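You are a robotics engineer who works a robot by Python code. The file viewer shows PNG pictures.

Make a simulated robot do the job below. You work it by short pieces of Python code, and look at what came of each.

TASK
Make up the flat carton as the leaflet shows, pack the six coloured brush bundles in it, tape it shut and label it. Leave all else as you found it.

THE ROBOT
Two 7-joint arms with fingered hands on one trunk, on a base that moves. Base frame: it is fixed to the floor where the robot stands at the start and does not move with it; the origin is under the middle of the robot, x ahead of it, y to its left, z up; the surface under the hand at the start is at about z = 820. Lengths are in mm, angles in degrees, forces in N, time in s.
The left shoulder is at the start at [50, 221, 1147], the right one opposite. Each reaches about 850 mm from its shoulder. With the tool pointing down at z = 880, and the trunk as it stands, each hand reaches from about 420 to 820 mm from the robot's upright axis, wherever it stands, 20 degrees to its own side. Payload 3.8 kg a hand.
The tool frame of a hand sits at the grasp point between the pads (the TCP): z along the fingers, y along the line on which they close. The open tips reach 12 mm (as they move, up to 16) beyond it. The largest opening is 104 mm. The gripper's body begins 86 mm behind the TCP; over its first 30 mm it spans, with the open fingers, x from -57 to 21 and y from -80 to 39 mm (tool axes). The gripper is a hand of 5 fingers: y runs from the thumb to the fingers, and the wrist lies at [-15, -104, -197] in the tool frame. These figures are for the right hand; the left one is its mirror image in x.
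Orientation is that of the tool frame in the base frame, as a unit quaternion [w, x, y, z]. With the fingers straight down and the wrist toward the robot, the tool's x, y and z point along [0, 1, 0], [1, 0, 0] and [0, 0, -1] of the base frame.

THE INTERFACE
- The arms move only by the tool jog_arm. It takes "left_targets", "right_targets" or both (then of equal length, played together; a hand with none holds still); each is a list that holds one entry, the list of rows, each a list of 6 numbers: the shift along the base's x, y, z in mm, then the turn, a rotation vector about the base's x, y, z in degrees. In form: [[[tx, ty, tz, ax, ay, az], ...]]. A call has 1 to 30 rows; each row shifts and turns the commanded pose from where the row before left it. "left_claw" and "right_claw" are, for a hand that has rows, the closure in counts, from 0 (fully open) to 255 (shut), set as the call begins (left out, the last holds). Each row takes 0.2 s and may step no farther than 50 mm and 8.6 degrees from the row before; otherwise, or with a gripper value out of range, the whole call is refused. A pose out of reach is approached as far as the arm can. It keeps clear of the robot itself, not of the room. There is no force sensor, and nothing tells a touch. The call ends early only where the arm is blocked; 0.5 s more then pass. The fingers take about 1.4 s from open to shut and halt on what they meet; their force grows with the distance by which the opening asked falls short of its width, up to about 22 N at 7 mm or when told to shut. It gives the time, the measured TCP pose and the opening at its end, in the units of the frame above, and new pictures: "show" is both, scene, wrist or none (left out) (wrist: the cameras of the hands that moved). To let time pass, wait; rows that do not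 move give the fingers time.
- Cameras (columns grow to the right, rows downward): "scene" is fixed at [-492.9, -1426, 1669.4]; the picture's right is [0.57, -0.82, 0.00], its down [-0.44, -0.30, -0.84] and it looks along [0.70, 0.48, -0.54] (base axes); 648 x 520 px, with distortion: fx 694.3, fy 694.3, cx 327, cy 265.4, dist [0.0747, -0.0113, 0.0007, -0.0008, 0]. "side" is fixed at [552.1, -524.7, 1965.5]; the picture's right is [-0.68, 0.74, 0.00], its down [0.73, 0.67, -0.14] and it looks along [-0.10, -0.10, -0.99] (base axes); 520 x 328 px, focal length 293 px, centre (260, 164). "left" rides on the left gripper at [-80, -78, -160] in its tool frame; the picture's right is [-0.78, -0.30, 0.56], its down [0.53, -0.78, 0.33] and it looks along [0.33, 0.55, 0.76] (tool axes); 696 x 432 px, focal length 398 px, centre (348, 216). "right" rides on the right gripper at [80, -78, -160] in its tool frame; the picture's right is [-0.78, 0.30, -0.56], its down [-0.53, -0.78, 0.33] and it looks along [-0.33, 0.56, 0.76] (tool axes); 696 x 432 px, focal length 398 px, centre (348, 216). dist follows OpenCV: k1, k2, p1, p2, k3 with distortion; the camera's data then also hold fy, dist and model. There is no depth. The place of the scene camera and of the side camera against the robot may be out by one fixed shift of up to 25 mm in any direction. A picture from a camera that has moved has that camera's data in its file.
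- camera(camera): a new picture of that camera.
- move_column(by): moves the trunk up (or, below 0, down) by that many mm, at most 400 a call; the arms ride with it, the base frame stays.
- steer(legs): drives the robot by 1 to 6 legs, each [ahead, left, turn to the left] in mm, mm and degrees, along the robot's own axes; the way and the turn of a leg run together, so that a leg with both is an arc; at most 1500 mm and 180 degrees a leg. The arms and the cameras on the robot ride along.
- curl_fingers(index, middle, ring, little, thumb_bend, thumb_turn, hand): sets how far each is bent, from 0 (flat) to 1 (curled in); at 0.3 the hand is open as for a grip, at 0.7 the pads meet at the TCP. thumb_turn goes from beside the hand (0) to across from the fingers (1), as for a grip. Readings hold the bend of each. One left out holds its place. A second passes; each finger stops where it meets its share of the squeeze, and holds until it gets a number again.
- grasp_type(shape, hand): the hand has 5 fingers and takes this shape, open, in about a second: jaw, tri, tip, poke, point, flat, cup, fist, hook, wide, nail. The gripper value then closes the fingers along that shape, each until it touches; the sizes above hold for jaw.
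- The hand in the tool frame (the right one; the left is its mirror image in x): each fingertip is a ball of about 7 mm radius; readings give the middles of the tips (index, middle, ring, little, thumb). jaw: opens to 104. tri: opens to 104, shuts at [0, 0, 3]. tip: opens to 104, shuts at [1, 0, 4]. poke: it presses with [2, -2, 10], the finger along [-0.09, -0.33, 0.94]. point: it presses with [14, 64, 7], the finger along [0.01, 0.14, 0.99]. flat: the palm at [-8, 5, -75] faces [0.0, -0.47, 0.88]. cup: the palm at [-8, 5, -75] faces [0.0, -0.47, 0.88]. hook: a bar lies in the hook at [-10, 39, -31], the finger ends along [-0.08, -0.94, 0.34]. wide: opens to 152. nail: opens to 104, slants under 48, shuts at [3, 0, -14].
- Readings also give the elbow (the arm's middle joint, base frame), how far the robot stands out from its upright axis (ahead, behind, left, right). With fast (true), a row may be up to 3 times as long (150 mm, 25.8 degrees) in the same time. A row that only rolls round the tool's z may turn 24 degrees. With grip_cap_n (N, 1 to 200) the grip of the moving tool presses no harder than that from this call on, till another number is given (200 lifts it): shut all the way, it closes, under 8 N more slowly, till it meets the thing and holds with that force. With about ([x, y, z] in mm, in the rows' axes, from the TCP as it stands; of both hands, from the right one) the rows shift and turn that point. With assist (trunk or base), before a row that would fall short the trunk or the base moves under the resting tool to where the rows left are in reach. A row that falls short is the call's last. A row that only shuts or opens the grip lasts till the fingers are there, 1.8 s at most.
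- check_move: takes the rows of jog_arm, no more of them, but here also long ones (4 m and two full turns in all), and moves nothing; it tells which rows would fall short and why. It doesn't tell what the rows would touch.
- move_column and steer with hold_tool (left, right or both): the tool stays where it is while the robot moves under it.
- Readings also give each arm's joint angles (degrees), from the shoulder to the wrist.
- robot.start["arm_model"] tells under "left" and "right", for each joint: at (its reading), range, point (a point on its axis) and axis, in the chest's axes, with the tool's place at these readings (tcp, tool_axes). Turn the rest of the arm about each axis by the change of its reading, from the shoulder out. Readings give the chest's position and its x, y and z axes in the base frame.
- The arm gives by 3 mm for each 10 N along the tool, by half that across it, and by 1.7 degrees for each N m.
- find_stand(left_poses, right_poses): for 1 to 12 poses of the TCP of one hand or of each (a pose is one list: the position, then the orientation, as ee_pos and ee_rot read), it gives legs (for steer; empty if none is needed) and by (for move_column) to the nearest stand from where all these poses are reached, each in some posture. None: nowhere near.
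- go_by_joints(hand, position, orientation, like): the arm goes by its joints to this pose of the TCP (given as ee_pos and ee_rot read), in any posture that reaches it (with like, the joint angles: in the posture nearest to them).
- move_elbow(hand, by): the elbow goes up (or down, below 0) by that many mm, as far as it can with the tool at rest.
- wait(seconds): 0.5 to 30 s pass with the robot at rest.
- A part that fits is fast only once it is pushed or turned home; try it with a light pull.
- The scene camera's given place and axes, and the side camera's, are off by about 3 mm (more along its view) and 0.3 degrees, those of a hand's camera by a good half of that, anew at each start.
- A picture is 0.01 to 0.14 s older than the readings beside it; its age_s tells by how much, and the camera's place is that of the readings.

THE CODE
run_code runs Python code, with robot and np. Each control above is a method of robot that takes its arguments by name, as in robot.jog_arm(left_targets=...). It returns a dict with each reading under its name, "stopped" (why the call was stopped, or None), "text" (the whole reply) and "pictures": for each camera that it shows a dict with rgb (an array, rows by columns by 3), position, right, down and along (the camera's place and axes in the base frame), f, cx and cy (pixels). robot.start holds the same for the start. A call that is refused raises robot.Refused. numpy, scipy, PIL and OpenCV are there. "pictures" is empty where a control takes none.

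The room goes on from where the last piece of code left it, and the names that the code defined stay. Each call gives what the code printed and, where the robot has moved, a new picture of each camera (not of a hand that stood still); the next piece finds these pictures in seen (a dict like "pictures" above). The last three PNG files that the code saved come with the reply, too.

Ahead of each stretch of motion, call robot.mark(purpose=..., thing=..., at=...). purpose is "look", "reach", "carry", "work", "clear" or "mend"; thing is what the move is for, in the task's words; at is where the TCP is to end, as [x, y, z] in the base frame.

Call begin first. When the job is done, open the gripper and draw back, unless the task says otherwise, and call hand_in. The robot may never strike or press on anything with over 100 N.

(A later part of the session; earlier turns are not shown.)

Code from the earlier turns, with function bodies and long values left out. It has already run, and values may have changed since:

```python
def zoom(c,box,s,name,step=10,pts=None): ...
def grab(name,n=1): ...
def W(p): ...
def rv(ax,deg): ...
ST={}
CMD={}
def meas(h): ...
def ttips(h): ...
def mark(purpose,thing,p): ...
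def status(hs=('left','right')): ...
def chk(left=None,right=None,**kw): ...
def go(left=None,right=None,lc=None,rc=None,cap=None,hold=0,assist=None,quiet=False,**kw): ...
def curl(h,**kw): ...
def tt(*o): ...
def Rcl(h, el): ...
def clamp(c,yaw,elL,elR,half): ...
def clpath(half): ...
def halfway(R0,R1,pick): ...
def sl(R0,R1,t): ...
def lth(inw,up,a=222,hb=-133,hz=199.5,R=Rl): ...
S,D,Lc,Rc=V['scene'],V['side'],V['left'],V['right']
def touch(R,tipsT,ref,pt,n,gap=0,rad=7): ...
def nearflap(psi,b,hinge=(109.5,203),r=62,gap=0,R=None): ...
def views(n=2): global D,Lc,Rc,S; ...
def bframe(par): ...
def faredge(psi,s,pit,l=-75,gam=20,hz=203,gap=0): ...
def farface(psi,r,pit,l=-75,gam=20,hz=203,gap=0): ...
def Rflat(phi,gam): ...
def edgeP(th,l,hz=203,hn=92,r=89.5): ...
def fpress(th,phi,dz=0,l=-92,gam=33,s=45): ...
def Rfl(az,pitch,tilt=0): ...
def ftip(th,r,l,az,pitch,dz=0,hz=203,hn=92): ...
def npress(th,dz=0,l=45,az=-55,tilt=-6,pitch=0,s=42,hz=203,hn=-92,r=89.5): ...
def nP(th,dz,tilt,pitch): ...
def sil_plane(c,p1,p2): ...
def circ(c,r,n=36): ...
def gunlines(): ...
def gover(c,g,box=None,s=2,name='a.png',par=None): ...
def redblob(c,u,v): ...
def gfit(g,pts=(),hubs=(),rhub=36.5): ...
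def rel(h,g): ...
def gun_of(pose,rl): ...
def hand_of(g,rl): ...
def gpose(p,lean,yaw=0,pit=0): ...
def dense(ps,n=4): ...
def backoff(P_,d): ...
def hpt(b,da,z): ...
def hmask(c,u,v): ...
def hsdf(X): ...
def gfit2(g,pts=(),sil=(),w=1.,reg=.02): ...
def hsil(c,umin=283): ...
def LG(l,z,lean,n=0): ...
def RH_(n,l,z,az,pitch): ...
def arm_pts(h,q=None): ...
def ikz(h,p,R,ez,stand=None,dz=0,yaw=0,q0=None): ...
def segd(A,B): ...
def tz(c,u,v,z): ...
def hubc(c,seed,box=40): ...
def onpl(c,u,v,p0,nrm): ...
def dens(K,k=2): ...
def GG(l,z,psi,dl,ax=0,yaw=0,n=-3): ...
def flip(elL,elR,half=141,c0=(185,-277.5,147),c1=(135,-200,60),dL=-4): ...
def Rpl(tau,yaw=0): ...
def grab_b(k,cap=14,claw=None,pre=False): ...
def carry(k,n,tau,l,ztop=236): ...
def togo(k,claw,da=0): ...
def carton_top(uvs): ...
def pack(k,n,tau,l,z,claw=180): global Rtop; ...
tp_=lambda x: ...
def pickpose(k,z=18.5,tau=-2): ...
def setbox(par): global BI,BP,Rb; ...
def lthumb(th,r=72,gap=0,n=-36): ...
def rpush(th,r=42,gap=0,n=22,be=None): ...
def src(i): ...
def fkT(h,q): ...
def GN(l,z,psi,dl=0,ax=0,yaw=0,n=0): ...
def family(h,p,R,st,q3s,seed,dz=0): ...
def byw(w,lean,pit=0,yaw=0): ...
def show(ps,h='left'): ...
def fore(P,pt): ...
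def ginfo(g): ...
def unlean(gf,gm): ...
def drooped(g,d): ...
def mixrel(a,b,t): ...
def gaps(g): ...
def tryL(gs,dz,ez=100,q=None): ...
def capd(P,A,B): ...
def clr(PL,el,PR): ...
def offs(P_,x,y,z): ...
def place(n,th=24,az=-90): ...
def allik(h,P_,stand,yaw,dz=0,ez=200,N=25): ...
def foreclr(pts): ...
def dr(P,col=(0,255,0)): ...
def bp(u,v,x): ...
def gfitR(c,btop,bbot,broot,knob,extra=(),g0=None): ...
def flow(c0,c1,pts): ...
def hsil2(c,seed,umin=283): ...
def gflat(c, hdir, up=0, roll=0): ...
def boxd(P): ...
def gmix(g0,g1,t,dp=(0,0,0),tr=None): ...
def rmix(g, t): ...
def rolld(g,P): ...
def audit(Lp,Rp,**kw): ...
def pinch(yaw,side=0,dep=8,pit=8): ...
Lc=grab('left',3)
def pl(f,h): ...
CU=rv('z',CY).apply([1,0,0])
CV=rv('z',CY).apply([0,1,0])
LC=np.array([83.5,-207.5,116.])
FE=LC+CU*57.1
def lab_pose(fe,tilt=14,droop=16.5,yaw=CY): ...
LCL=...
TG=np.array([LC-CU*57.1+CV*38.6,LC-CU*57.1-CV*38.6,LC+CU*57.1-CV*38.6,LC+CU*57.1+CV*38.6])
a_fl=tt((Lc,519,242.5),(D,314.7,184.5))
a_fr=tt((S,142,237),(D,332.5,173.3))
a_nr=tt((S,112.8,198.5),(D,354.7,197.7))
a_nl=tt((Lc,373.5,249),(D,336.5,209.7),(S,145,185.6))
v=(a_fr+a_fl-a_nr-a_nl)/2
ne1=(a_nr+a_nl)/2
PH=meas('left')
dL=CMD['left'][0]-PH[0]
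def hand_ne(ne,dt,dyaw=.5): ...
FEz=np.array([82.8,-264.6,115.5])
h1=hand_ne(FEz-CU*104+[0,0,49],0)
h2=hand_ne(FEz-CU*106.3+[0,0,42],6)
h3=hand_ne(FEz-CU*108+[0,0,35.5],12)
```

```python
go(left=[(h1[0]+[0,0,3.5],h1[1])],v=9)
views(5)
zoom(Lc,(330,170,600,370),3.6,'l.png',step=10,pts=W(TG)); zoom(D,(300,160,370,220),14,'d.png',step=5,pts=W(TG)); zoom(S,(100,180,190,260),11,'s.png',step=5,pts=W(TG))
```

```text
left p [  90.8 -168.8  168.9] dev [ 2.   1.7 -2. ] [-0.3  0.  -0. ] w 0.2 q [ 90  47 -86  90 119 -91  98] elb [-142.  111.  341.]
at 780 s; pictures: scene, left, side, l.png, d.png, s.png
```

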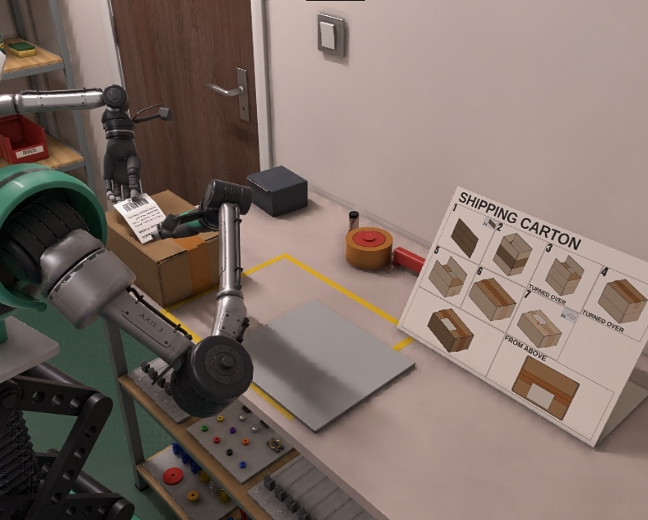

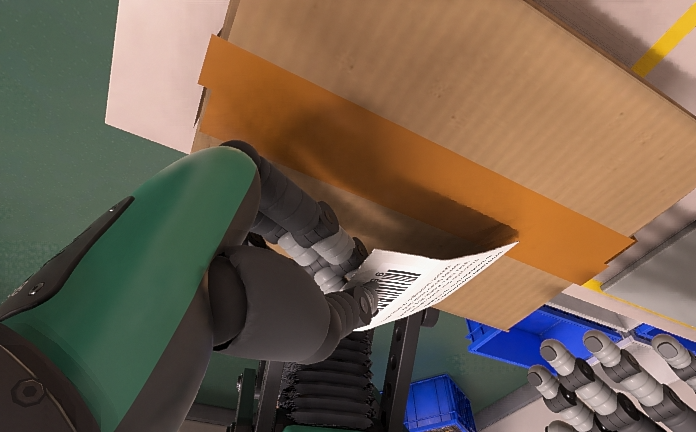

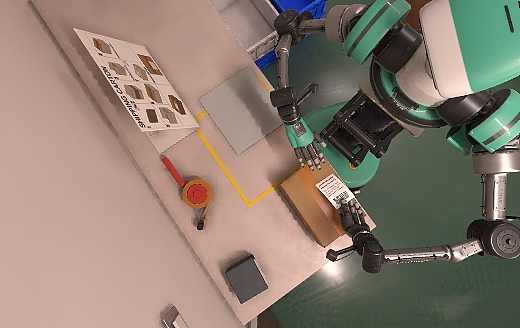

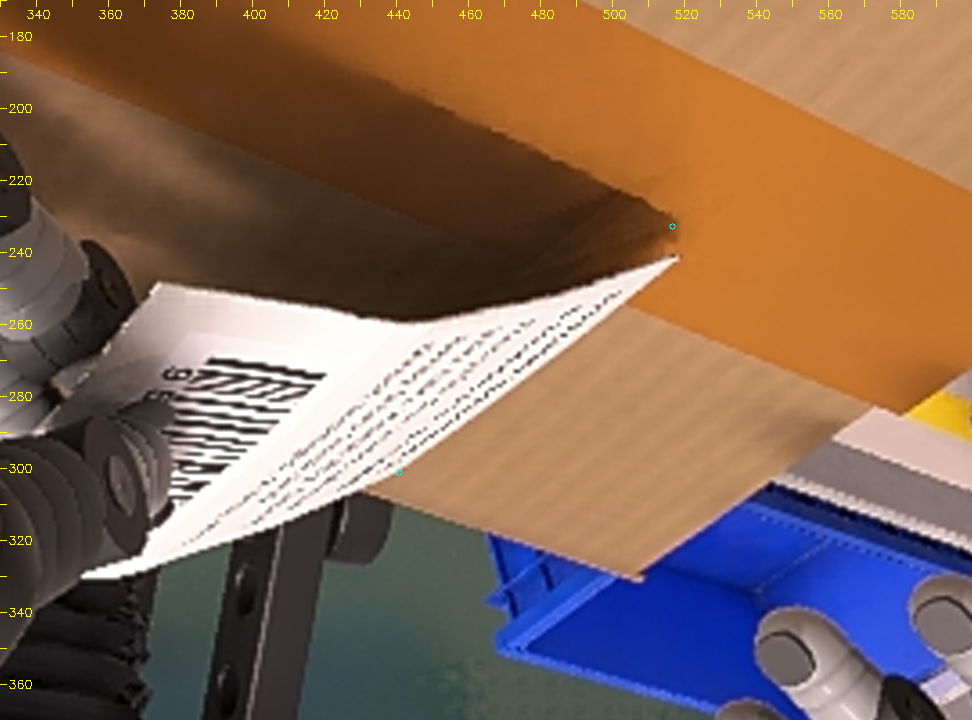

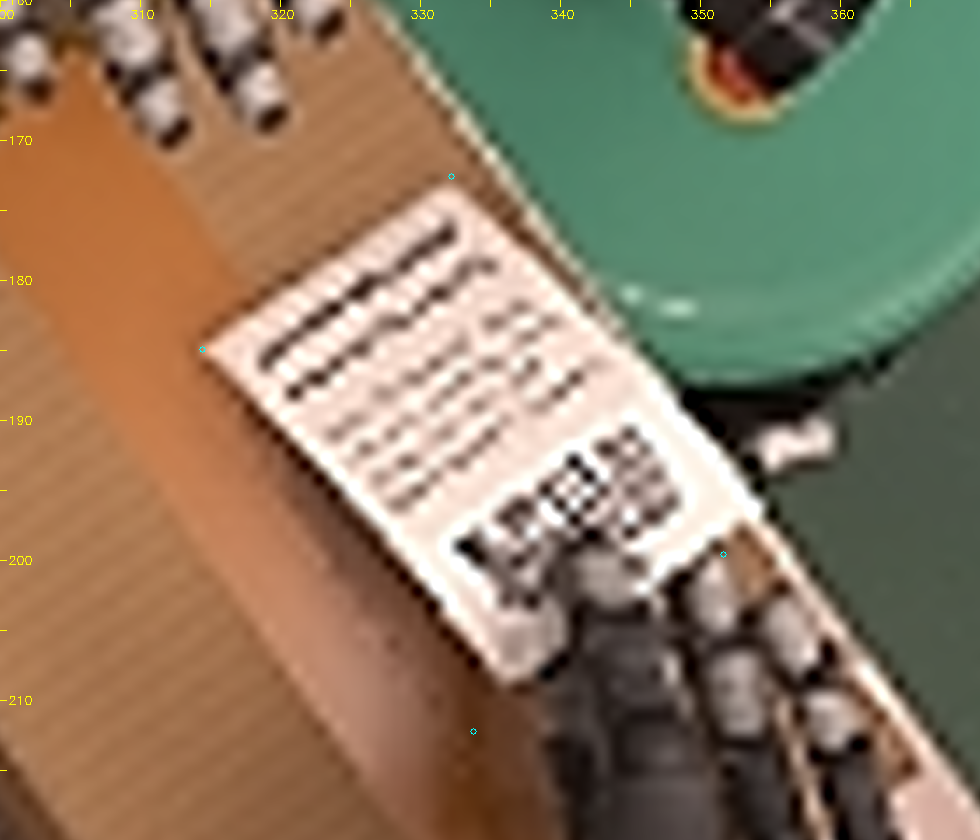

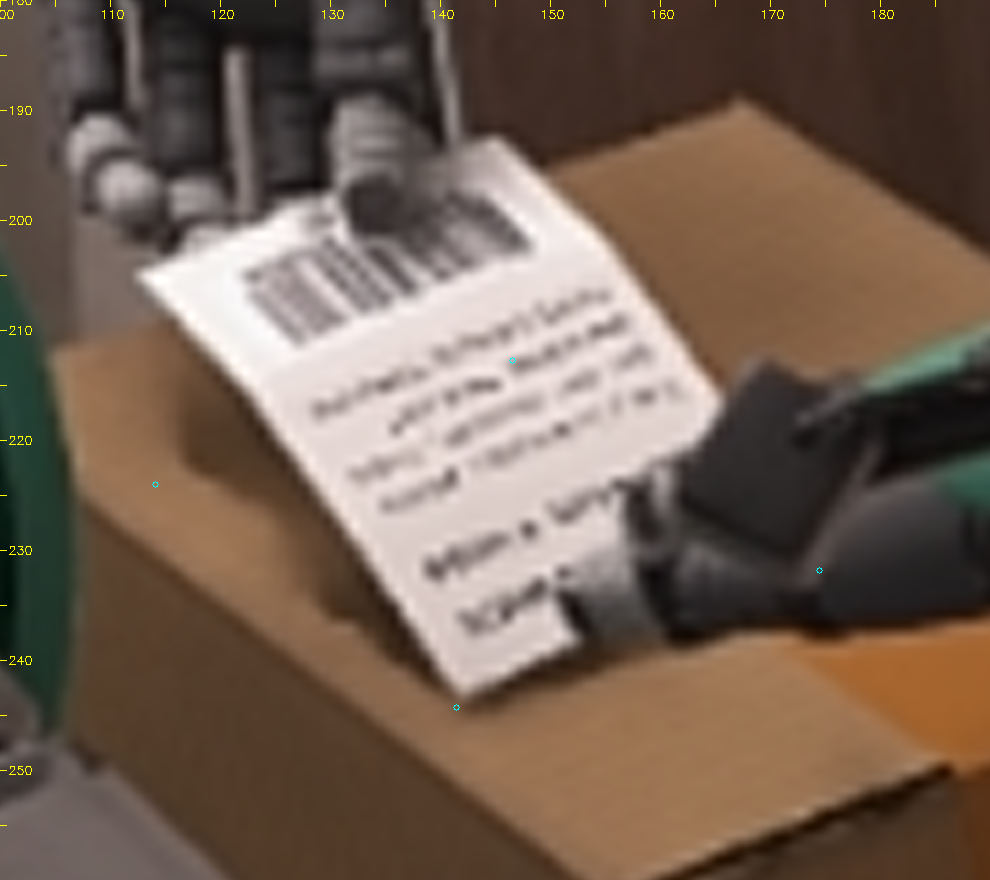

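```python
FT=np.array(ST['right_fingertips']) ; print(FT)
dR=CMD['right'][0]-meas('right')[0]
def rtip(p,az,pitch,tilt=0,i=1):
    R=Rfl(az,pitch,tilt); return (np.array(p,float)-R.apply(FT[i])+dR*.7,R)
def LP_(s,w,z): return np.r_[(LC+CU*s+CV*w)[:2],z]   # s along label toward its far end, w toward the seam
h4=hand_ne(FEz-CU*109+[0,0,31.5],13)
mark('carry','label',h4[0])
go([h1,h2,h3,h4],[rtip(LP_(84,0,160),88,30),rtip(LP_(66,0,153),88,30),rtip(LP_(50,0,144),88,30),rtip(LP_(44,0,135),88,30)],v=11,w=4,blend=.5)
views(4); print(ttips('right').round(1)); print(ttips('left').round(1))
zoom(Lc,(330,170,600,370),3.6,'l.png',step=10,pts=W(TG)); zoom(D,(300,160,370,220),14,'d.png',step=5,pts=W(TG)); zoom(S,(100,180,190,260),11,'s.png',step=5,pts=W(TG))
```

```text
[[ 12.1  95.2 -24.2]
 [ -9.7 105.7 -19.5]
 [-32.1  96.9 -24.1]
 [-53.9  74.4 -33.4]
 [ 41.2  55.5 -47.3]]
left p [  89.3 -165.4  148.2] dev [0.4 0.3 0.1] [-0.1 -0.3 -0. ] w 0.2 q [ 93  44 -89  92 110 -93 107] elb [-132.  101.  354.]
right p [  69.2 -352.6  102.5] dev [-0.1  1.2  0.9] [-0.1 -0.1 -0.2] w 95.9 q [ 25  43 -25 127  74 -77 -28] elb [-100. -725.  162.]
[[  60.6 -260.5  137.8]
 [  82.8 -250.4  134.4]
 [ 104.8 -260.5  138. ]
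 [ 125.7 -284.8  144.6]
 [  29.9 -301.5  156. ]]
[[  93.3 -168.1  141.9]
 [  78.1 -159.3  142.5]
 [  62.7 -150.6  143.9]
 [  55.9 -135.5  154.4]
 [  88.1 -171.   151.3]]
at 782 s; pictures: scene, right, left, side, l.png, d.png, s.png
```

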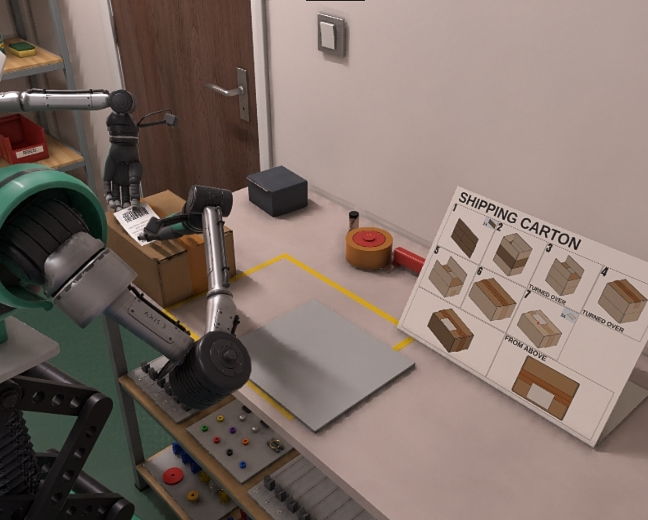

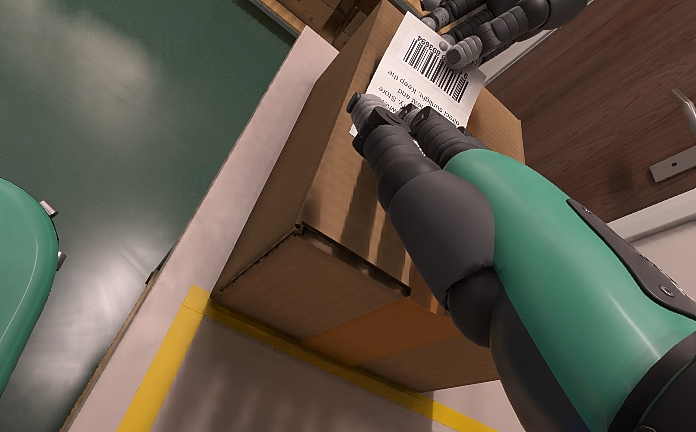

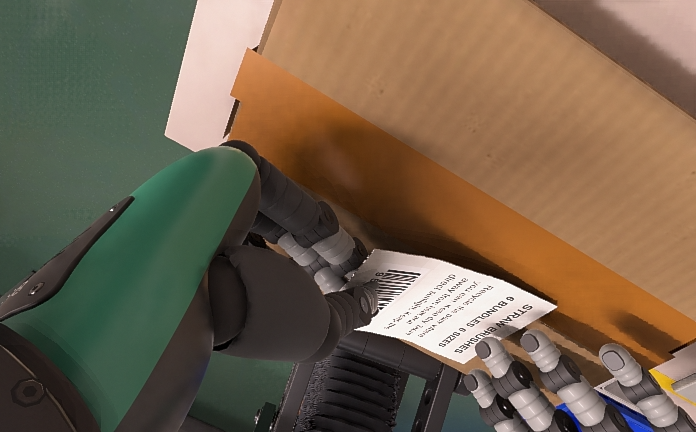

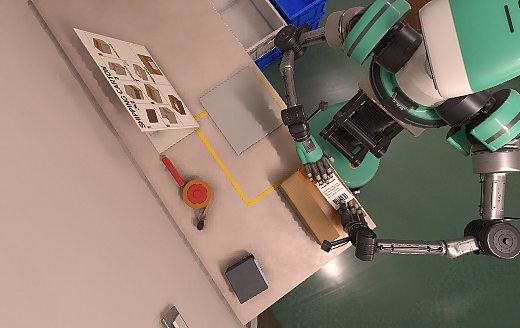

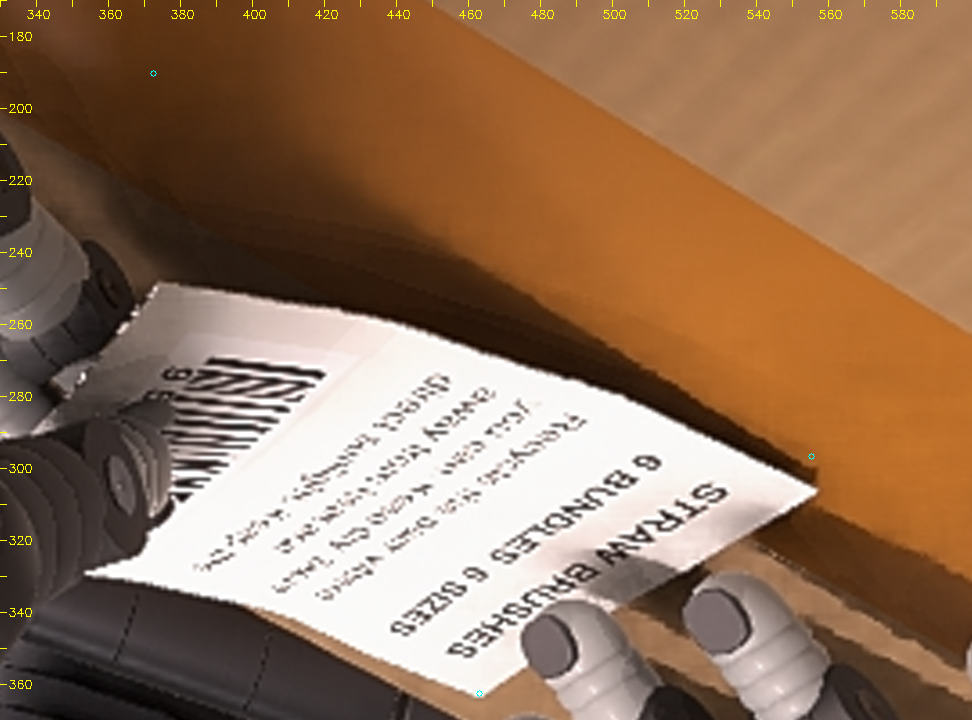

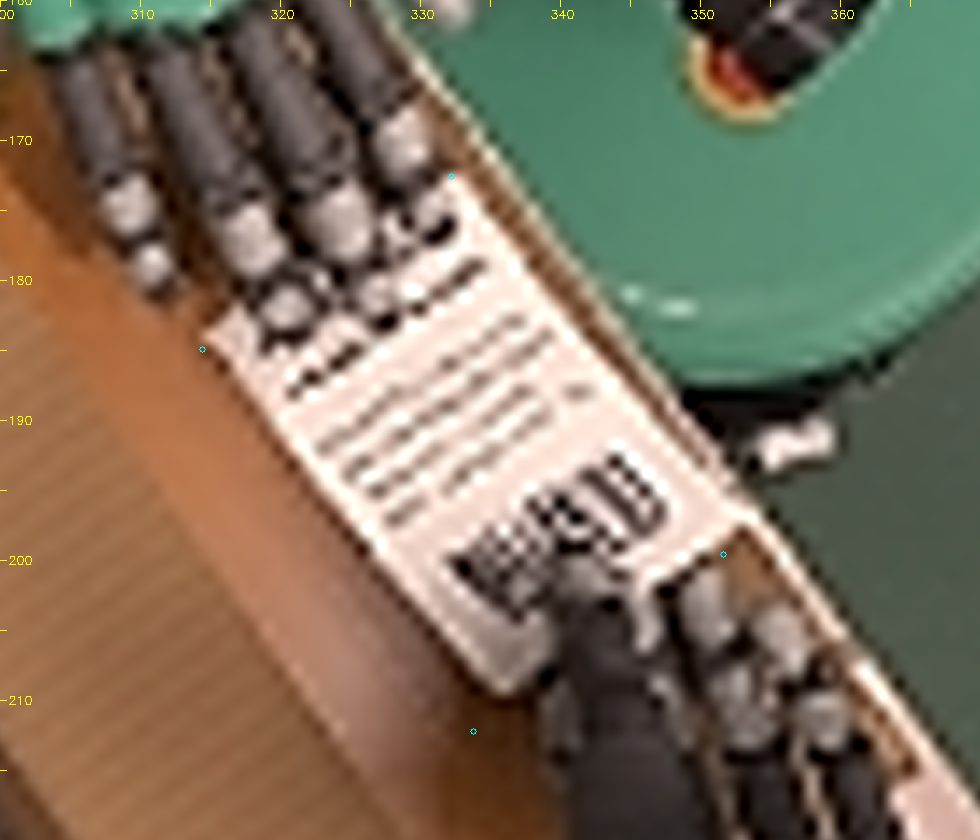

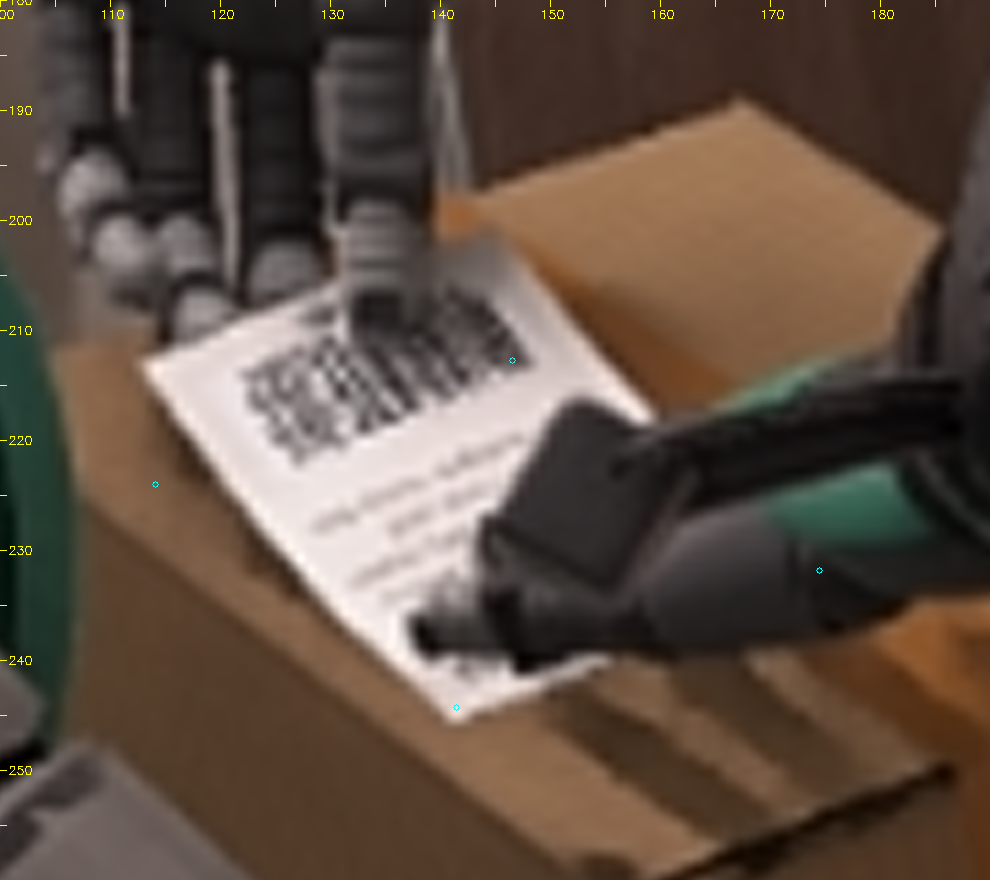

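```python
dR=CMD['right'][0]-meas('right')[0]
P1=rtip(LP_(38,0,116),89,18,-1)
print((P1[0]+P1[1].apply(FT)).round(1),(P1[0]+P1[1].apply([[-8,5,-75],[-15,-104,-197],[-8,-45,-100]])).round())
mark('work','label',P1[0])
go(right=[rtip(LP_(39,0,127),89,18,-1),P1],v=7,w=5)
views(4); print(ttips('right').round(1),ST['right_bend'])
zoom(Lc,(330,170,600,370),3.6,'l.png',step=10,pts=W(TG)); zoom(D,(300,160,370,220),14,'d.png',step=5,pts=W(TG)); zoom(S,(90,180,250,310),6,'s.png',step=10,pts=W(TG))
```

```text
[[  61.1 -257.4  116. ]
 [  83.1 -246.3  115.4]
 [ 105.3 -256.5  117.2]
 [ 126.7 -281.2  119.1]
 [  31.1 -301.9  124.5]] [[  79. -360.  135.]
 [  82. -502.  215.]
 [  78. -415.  143.]]
right p [  72.3 -338.7   65.7] dev [-0.4  1.2  3.2] [ 0.4 -0.  -0. ] w 0.0 q [ 13  42 -21 122  81 -63 -45] elb [-143. -727.  143.]
[[  61.7 -255.   121.7]
 [  83.9 -244.6  121.3]
 [ 104.7 -255.1  122.4]
 [ 125.9 -280.7  124.4]
 [  30.7 -301.2  128. ]] [0.0, 0.0, 0.0, 0.0, 0.7, 0.0]
at 784 s; pictures: scene, right, side, l.png, d.png, s.png
```

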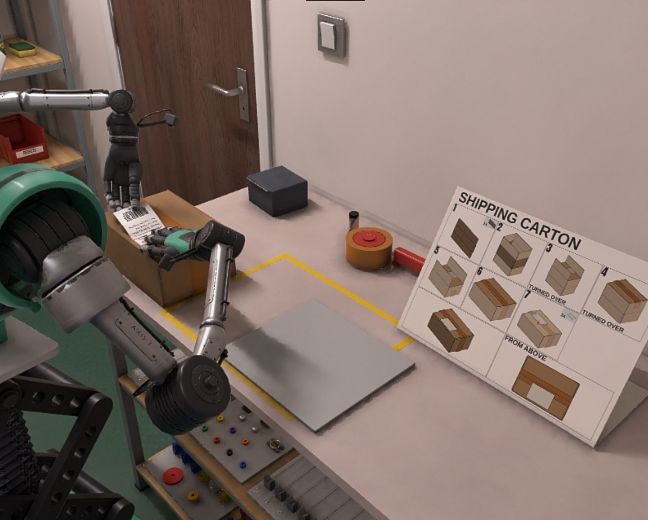

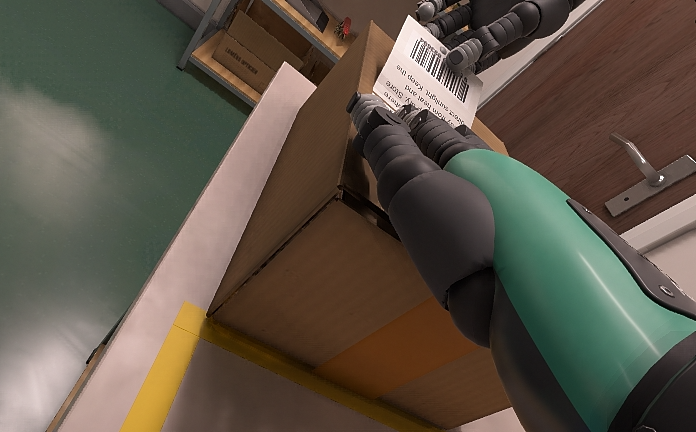

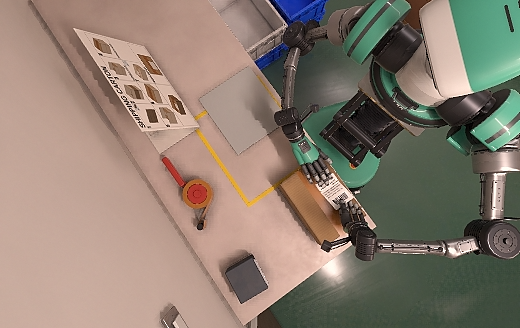

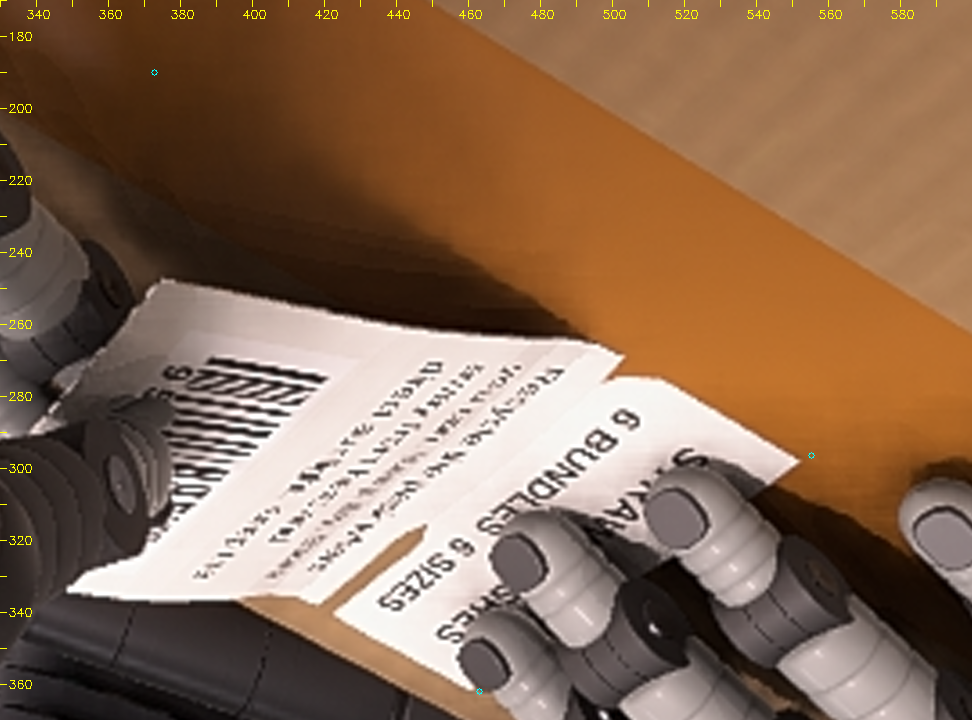

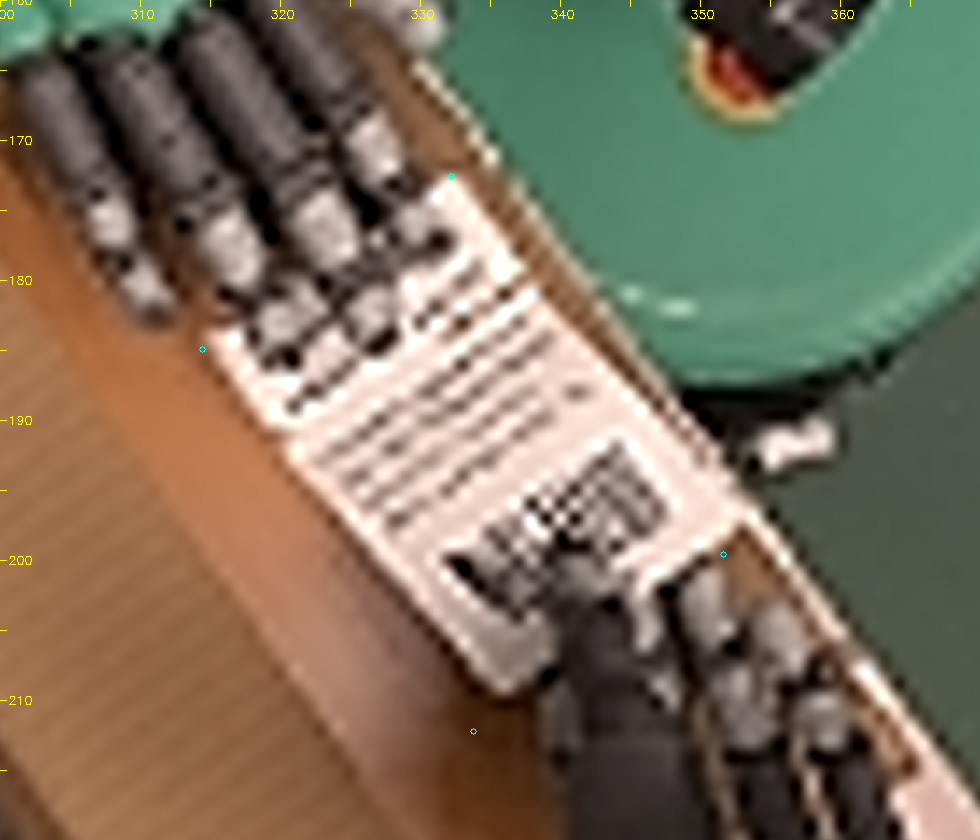

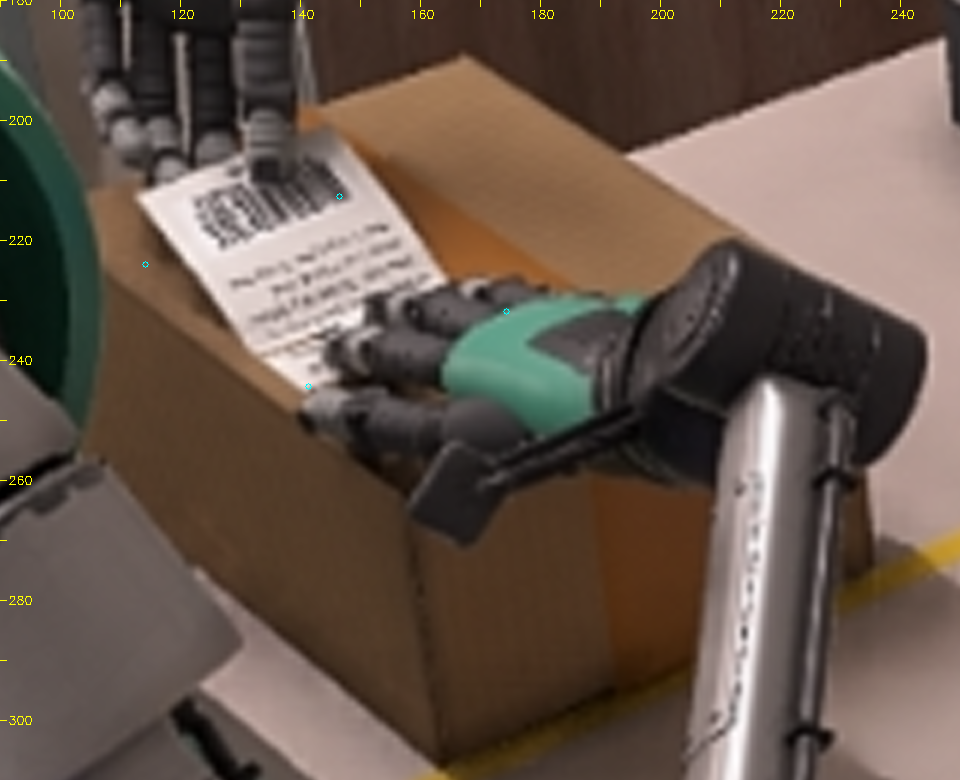

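```python
def lproj(P_,X):
    x=P_[1].inv().apply(np.array(X,float)-P_[0])-[-80,-78,-160]
    r,d,a=np.array([-.78,-.30,.56]),np.array([.53,-.78,.33]),np.array([.33,.55,.76]); return np.c_[348+398*(x@r)/(x@a),216+398*(x@d)/(x@a)].round()
L0=CMD['left']; WALL=[[105,-77,115],[153,-77,115],[105,-77,50],[153,-77,50],[129,-77,0]]
for dp,rot in[((40,150,35),rv(CV,-12)),((50,190,20),rv(CV,-15)),((60,200,0),rv(CV,-20)),((30,200,30),rv(CV,-10))]:
    P_=(L0[0]+dp,rot*L0[1]); q,e,pts=ikz('left',P_[0],P_[1],340); print(P_[0].round(),q.round(),round(e),(P_[0]+P_[1].apply([-80,-78,-160])).round(),lproj(P_,WALL).tolist())
```

```text
[129. -16. 183.] [  88.   46.  -78.   61.  111. -108.   77.] 0 [263.  56. 305.] [[418.0, 255.0], [462.0, 208.0], [408.0, 196.0], [444.0, 152.0], [417.0, 142.0]]
[139.  24. 168.] [  89.   41.  -82.   45.  112. -110.   64.] 0 [273. 103. 286.] [[456.0, 290.0], [502.0, 249.0], [437.0, 227.0], [475.0, 186.0], [442.0, 170.0]]
[149.  34. 148.] [  92.   31. -101.   24.  128. -110.   50.] 0 [283. 123. 258.] [[458.0, 312.0], [505.0, 274.0], [434.0, 244.0], [471.0, 205.0], [435.0, 184.0]]
[119.  34. 178.] [  88.   47.  -77.   56.  107. -111.   70.] 0 [253. 102. 302.] [[491.0, 280.0], [542.0, 236.0], [472.0, 219.0], [513.0, 177.0], [479.0, 164.0]]
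at 784 s; pictures: none, as the robot has not moved
```

```python
mark('clear','label',L0[0]+[25,150,45])
curl('left',thumb_bend=.52)
go(left=[(L0[0]-CU*20+[0,0,-1],L0[1]),(L0[0]-CU*42+[0,0,2],L0[1])],v=14)
views(4); print(ST['left_fingertips'])
zoom(Lc,(280,130,696,432),2.4,'l.png',step=20,pts=W(TG)); zoom(D,(300,160,370,220),14,'d.png',step=5,pts=W(TG)); zoom(S,(90,170,200,270),9,'s.png',step=10,pts=W(TG))
```

```text
left [0.7, 0.7, 0.66, 0.63, 0.58, 1.0] [[-5.8, 4.0, 3.7], [11.4, 7.4, 3.1], [30.0, 11.3, 3.3], [42.9, 18.9, -12.1], [2.5, -29.9, 4.7]]
left p [  90.5 -123.5  150.4] dev [1.1 0.2 0.3] [-0.3 -0.4  0. ] w 22.1 q [ 93  48 -88  90 110 -96 102] elb [-146.  116.  351.]
[[-5.9, 4.5, 4.1], [11.4, 7.4, 3.1], [28.4, 15.4, 3.2], [41.8, 19.8, -11.5], [2.7, -30.3, 4.0]]
at 787 s; pictures: scene, right, left, side, l.png, d.png, s.png
```

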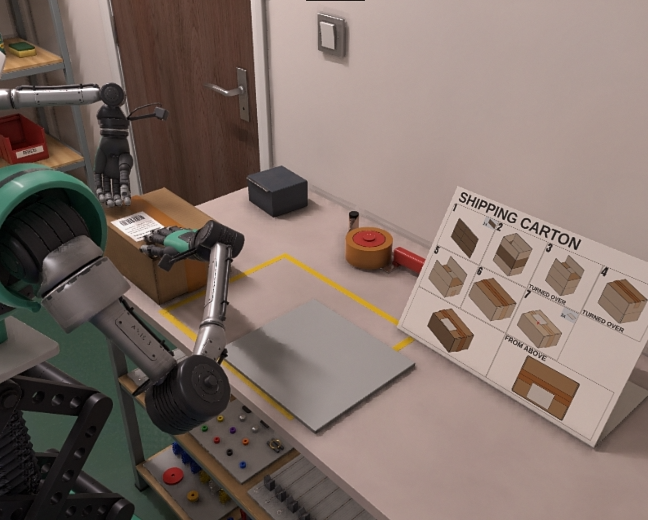

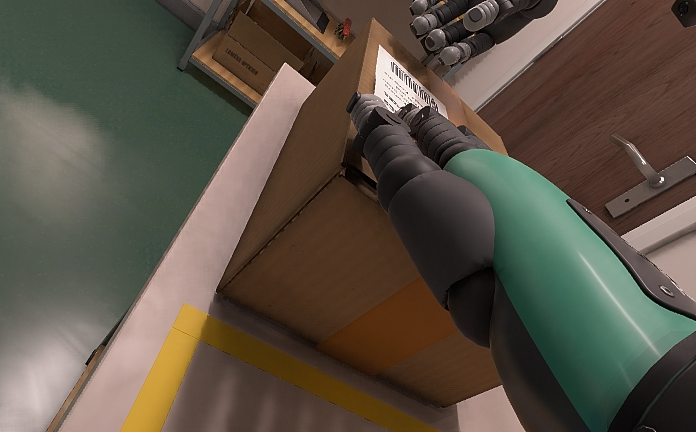

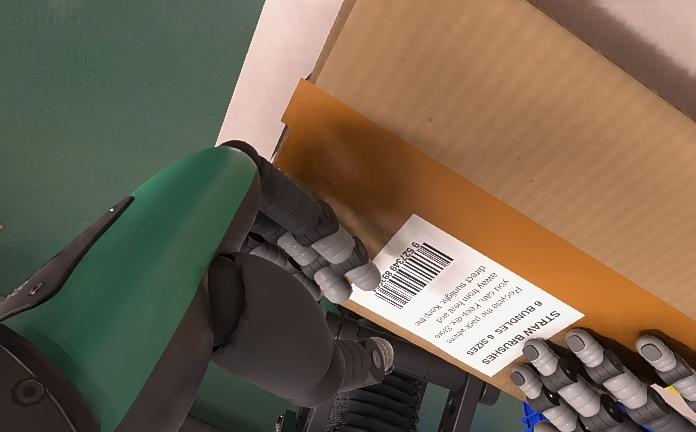

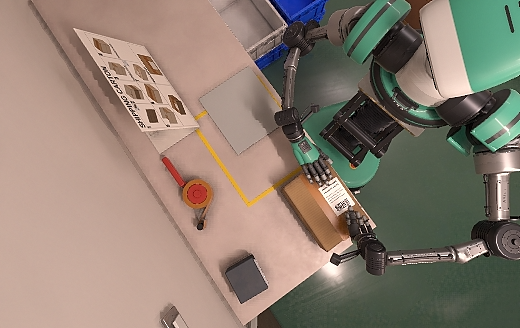

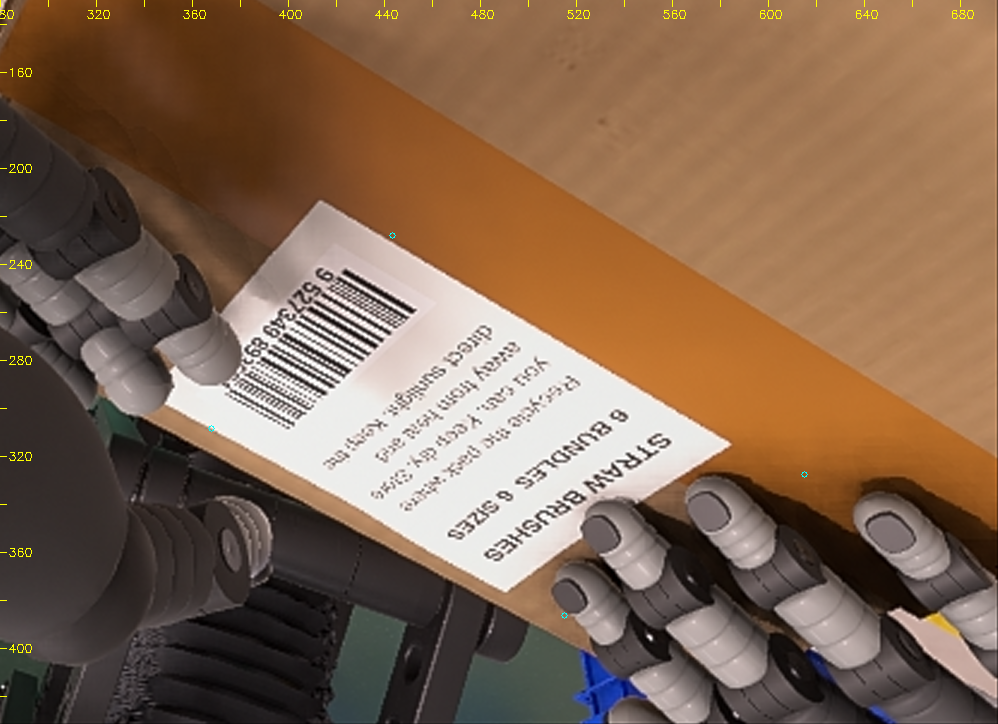

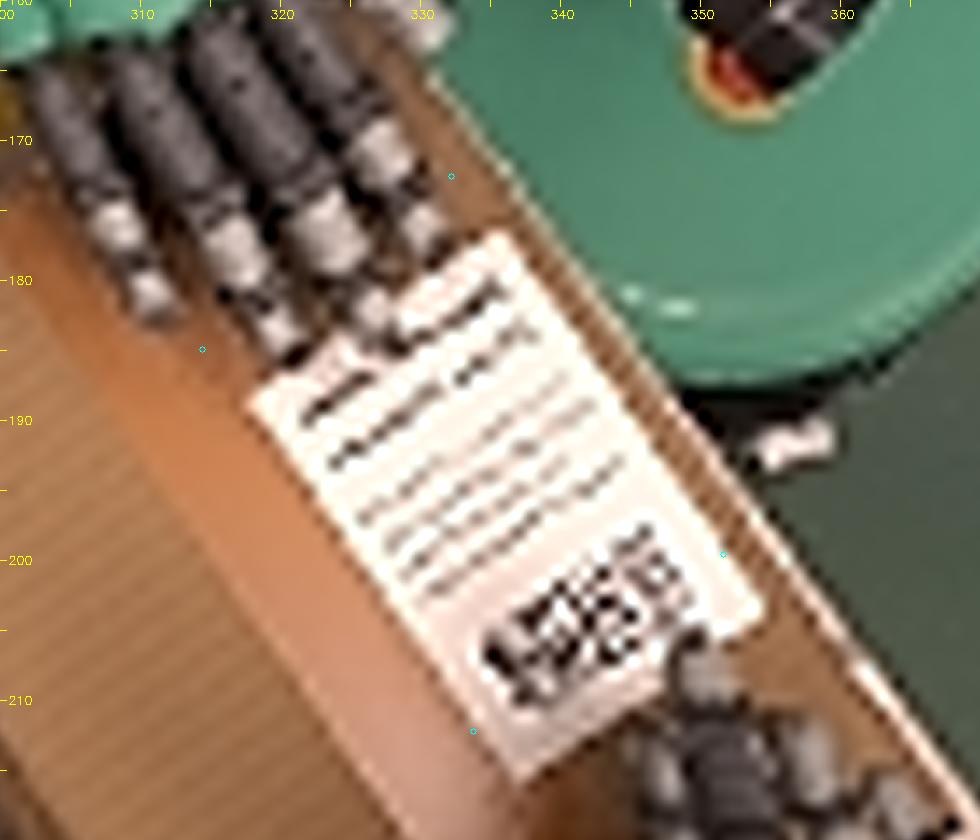

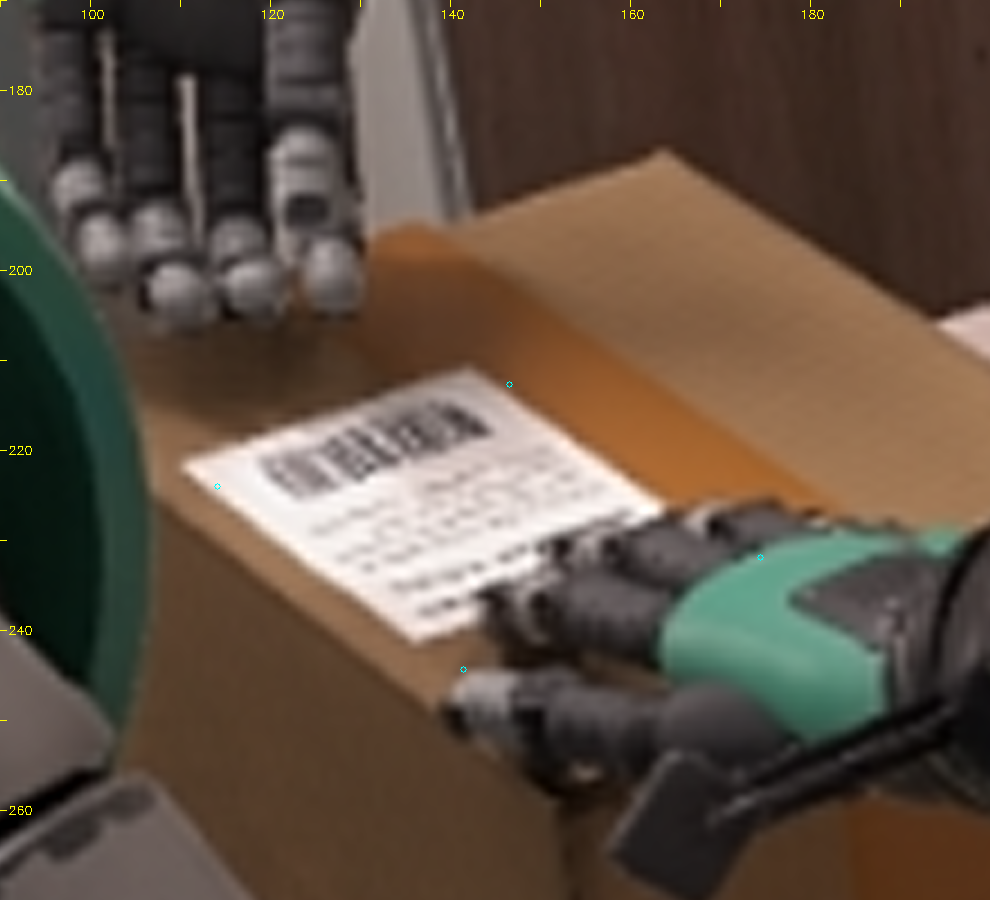

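```python
zoom(D,(270,145,390,265),8.5,'d.png',step=5)
l_nl=tt((Lc,413.3,213.3),(D,337,215.8),(S,142,210.5)); l_fl=tt((Lc,585,315),(D,317.5,188.8)); l_fr=tt((Lc,491.5,376.5),(D,335.6,176.2),(S,136,241.5)); l_nr=tt((D,354.6,203.6),(S,109.5,222))
print('ctr',(l_nl+l_fl+l_fr+l_nr)/4); status()
```

```text
[ 121.1 -134.2  115.4] [0.6, 0.7, 0.4]
[ 119.4 -247.7  114.8] [1.0, 1.0]
[  42.  -246.8  115.9] [0.3, 0.4, 0.3]
[  44.7 -132.5  114.2] [0.7, 0.7]
ctr [  81.8 -190.3  115.1]
left p [  90.5 -123.5  150.4] dev [1.1 0.2 0.3] [-0.3 -0.4  0. ] w 22.1 q [ 93  48 -88  90 110 -96 102] elb [-146.  116.  351.]
right p [  73.  -338.6   66.2] dev [0.3 1.2 3.7] [0.5 0.1 0.1] w 95.9 q [ 13  42 -21 122  81 -63 -45] elb [-144. -728.  142.]
at 787 s; pictures: d.png
```

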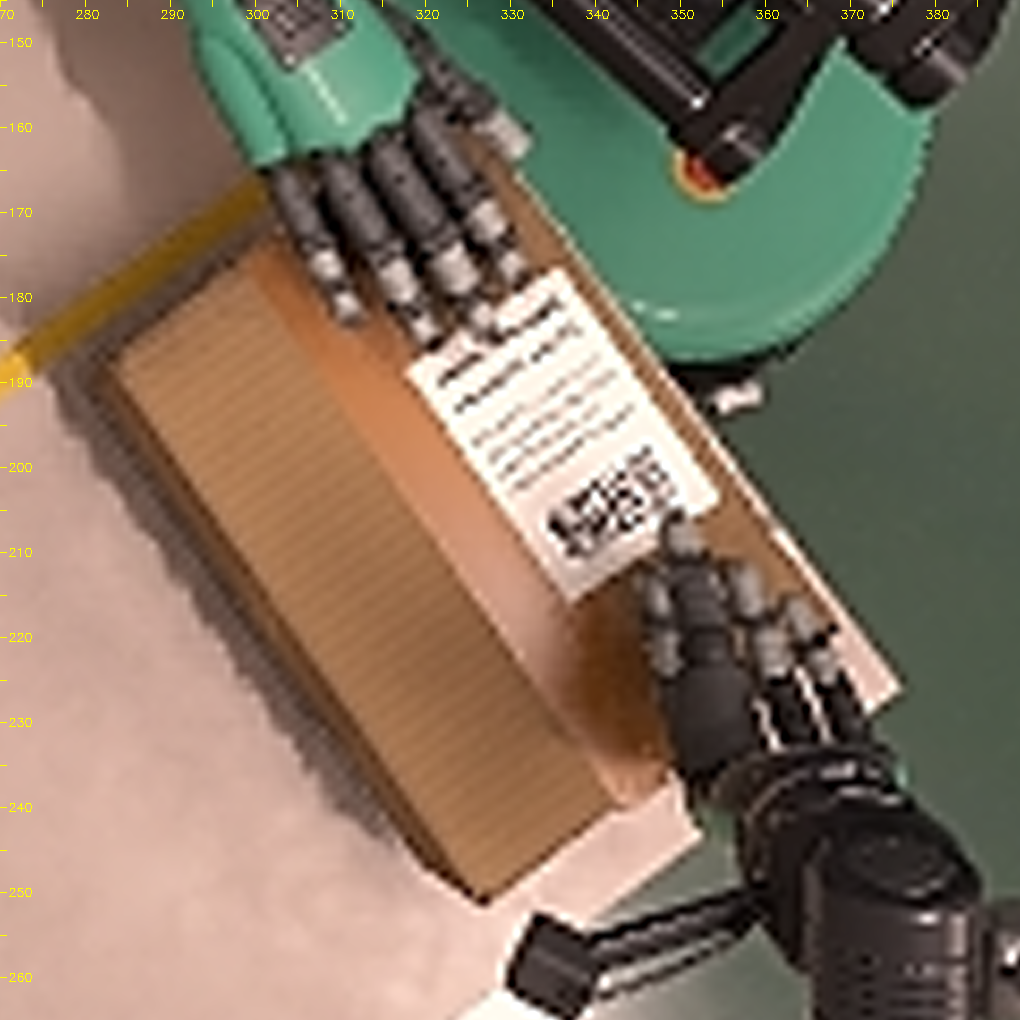

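```python
LC=np.array([81.8,-190.3,115.]); TG=np.array([l_nl,l_nr,l_fr,l_fl])
Lc0=CMD['left']; LB=(Lc0[0]+[25,135,50],rv(CV,-8)*Lc0[1])
up_=lambda s:rtip(LP_(s,0,132),89,19,-1); dn_=lambda s:rtip(LP_(s,0,113.5),89,19,-1)
mark('clear','label',LB[0])
go([(Lc0[0]+[3,22,22],Lc0[1]),LB],[up_(55),up_(37)],lc=120,v=34,blend=.6)
mark('work','label',dn_(-50)[0])
for i,s in enumerate((36,7,-22,-49)):
    path=[dn_(s)] if i==0 else [up_(sp),up_(s),dn_(s)]
    go(right=path,v=15,hold=1,blend=.35,quiet=True); sp=s
    print(s,(meas('right')[0]-CMD['right'][0]).round(1),ttips('right')[:3].round(1).tolist())
    if i==0:
        LbF=grab('left',5)
views(4)
zoom(LbF,(330,90,600,330),4,'l.png',step=10); zoom(D,(290,150,380,250),10,'d.png',step=5,pts=W(TG))
```

```text
left p [115.9  11.4 200.5] dev [1.6 0.1 0.4] [-0.2 -0.2  0.2] w 52.5 q [  96   50  -87   63  113 -108   76] elb [-154.  118.  365.]
right p [  71.4 -322.1   80.9] dev [0.4 0.4 0.8] [ 0.3 -0.1  0.2] w 0.0 q [ 17  40 -24 123  77 -65 -39] elb [-130. -718.  143.]
36 [1.6 1.7 4.8] [[60.8, -236.5, 120.7], [83.6, -224.3, 123.2], [105.0, -236.6, 121.5]]
7 [1.2 2.4 4.3] [[61.1, -206.3, 121.0], [83.8, -194.1, 122.0], [105.8, -206.4, 121.4]]
-22 [0.4 0.8 4.2] [[60.8, -178.3, 121.5], [83.1, -166.6, 121.6], [105.2, -177.1, 121.7]]
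-49 [0.6 2.3 6. ] [[60.9, -150.1, 122.9], [84.6, -139.8, 122.1], [105.9, -149.9, 120.7]]
at 795 s; pictures: scene, right, left, side, l.png, d.png
```

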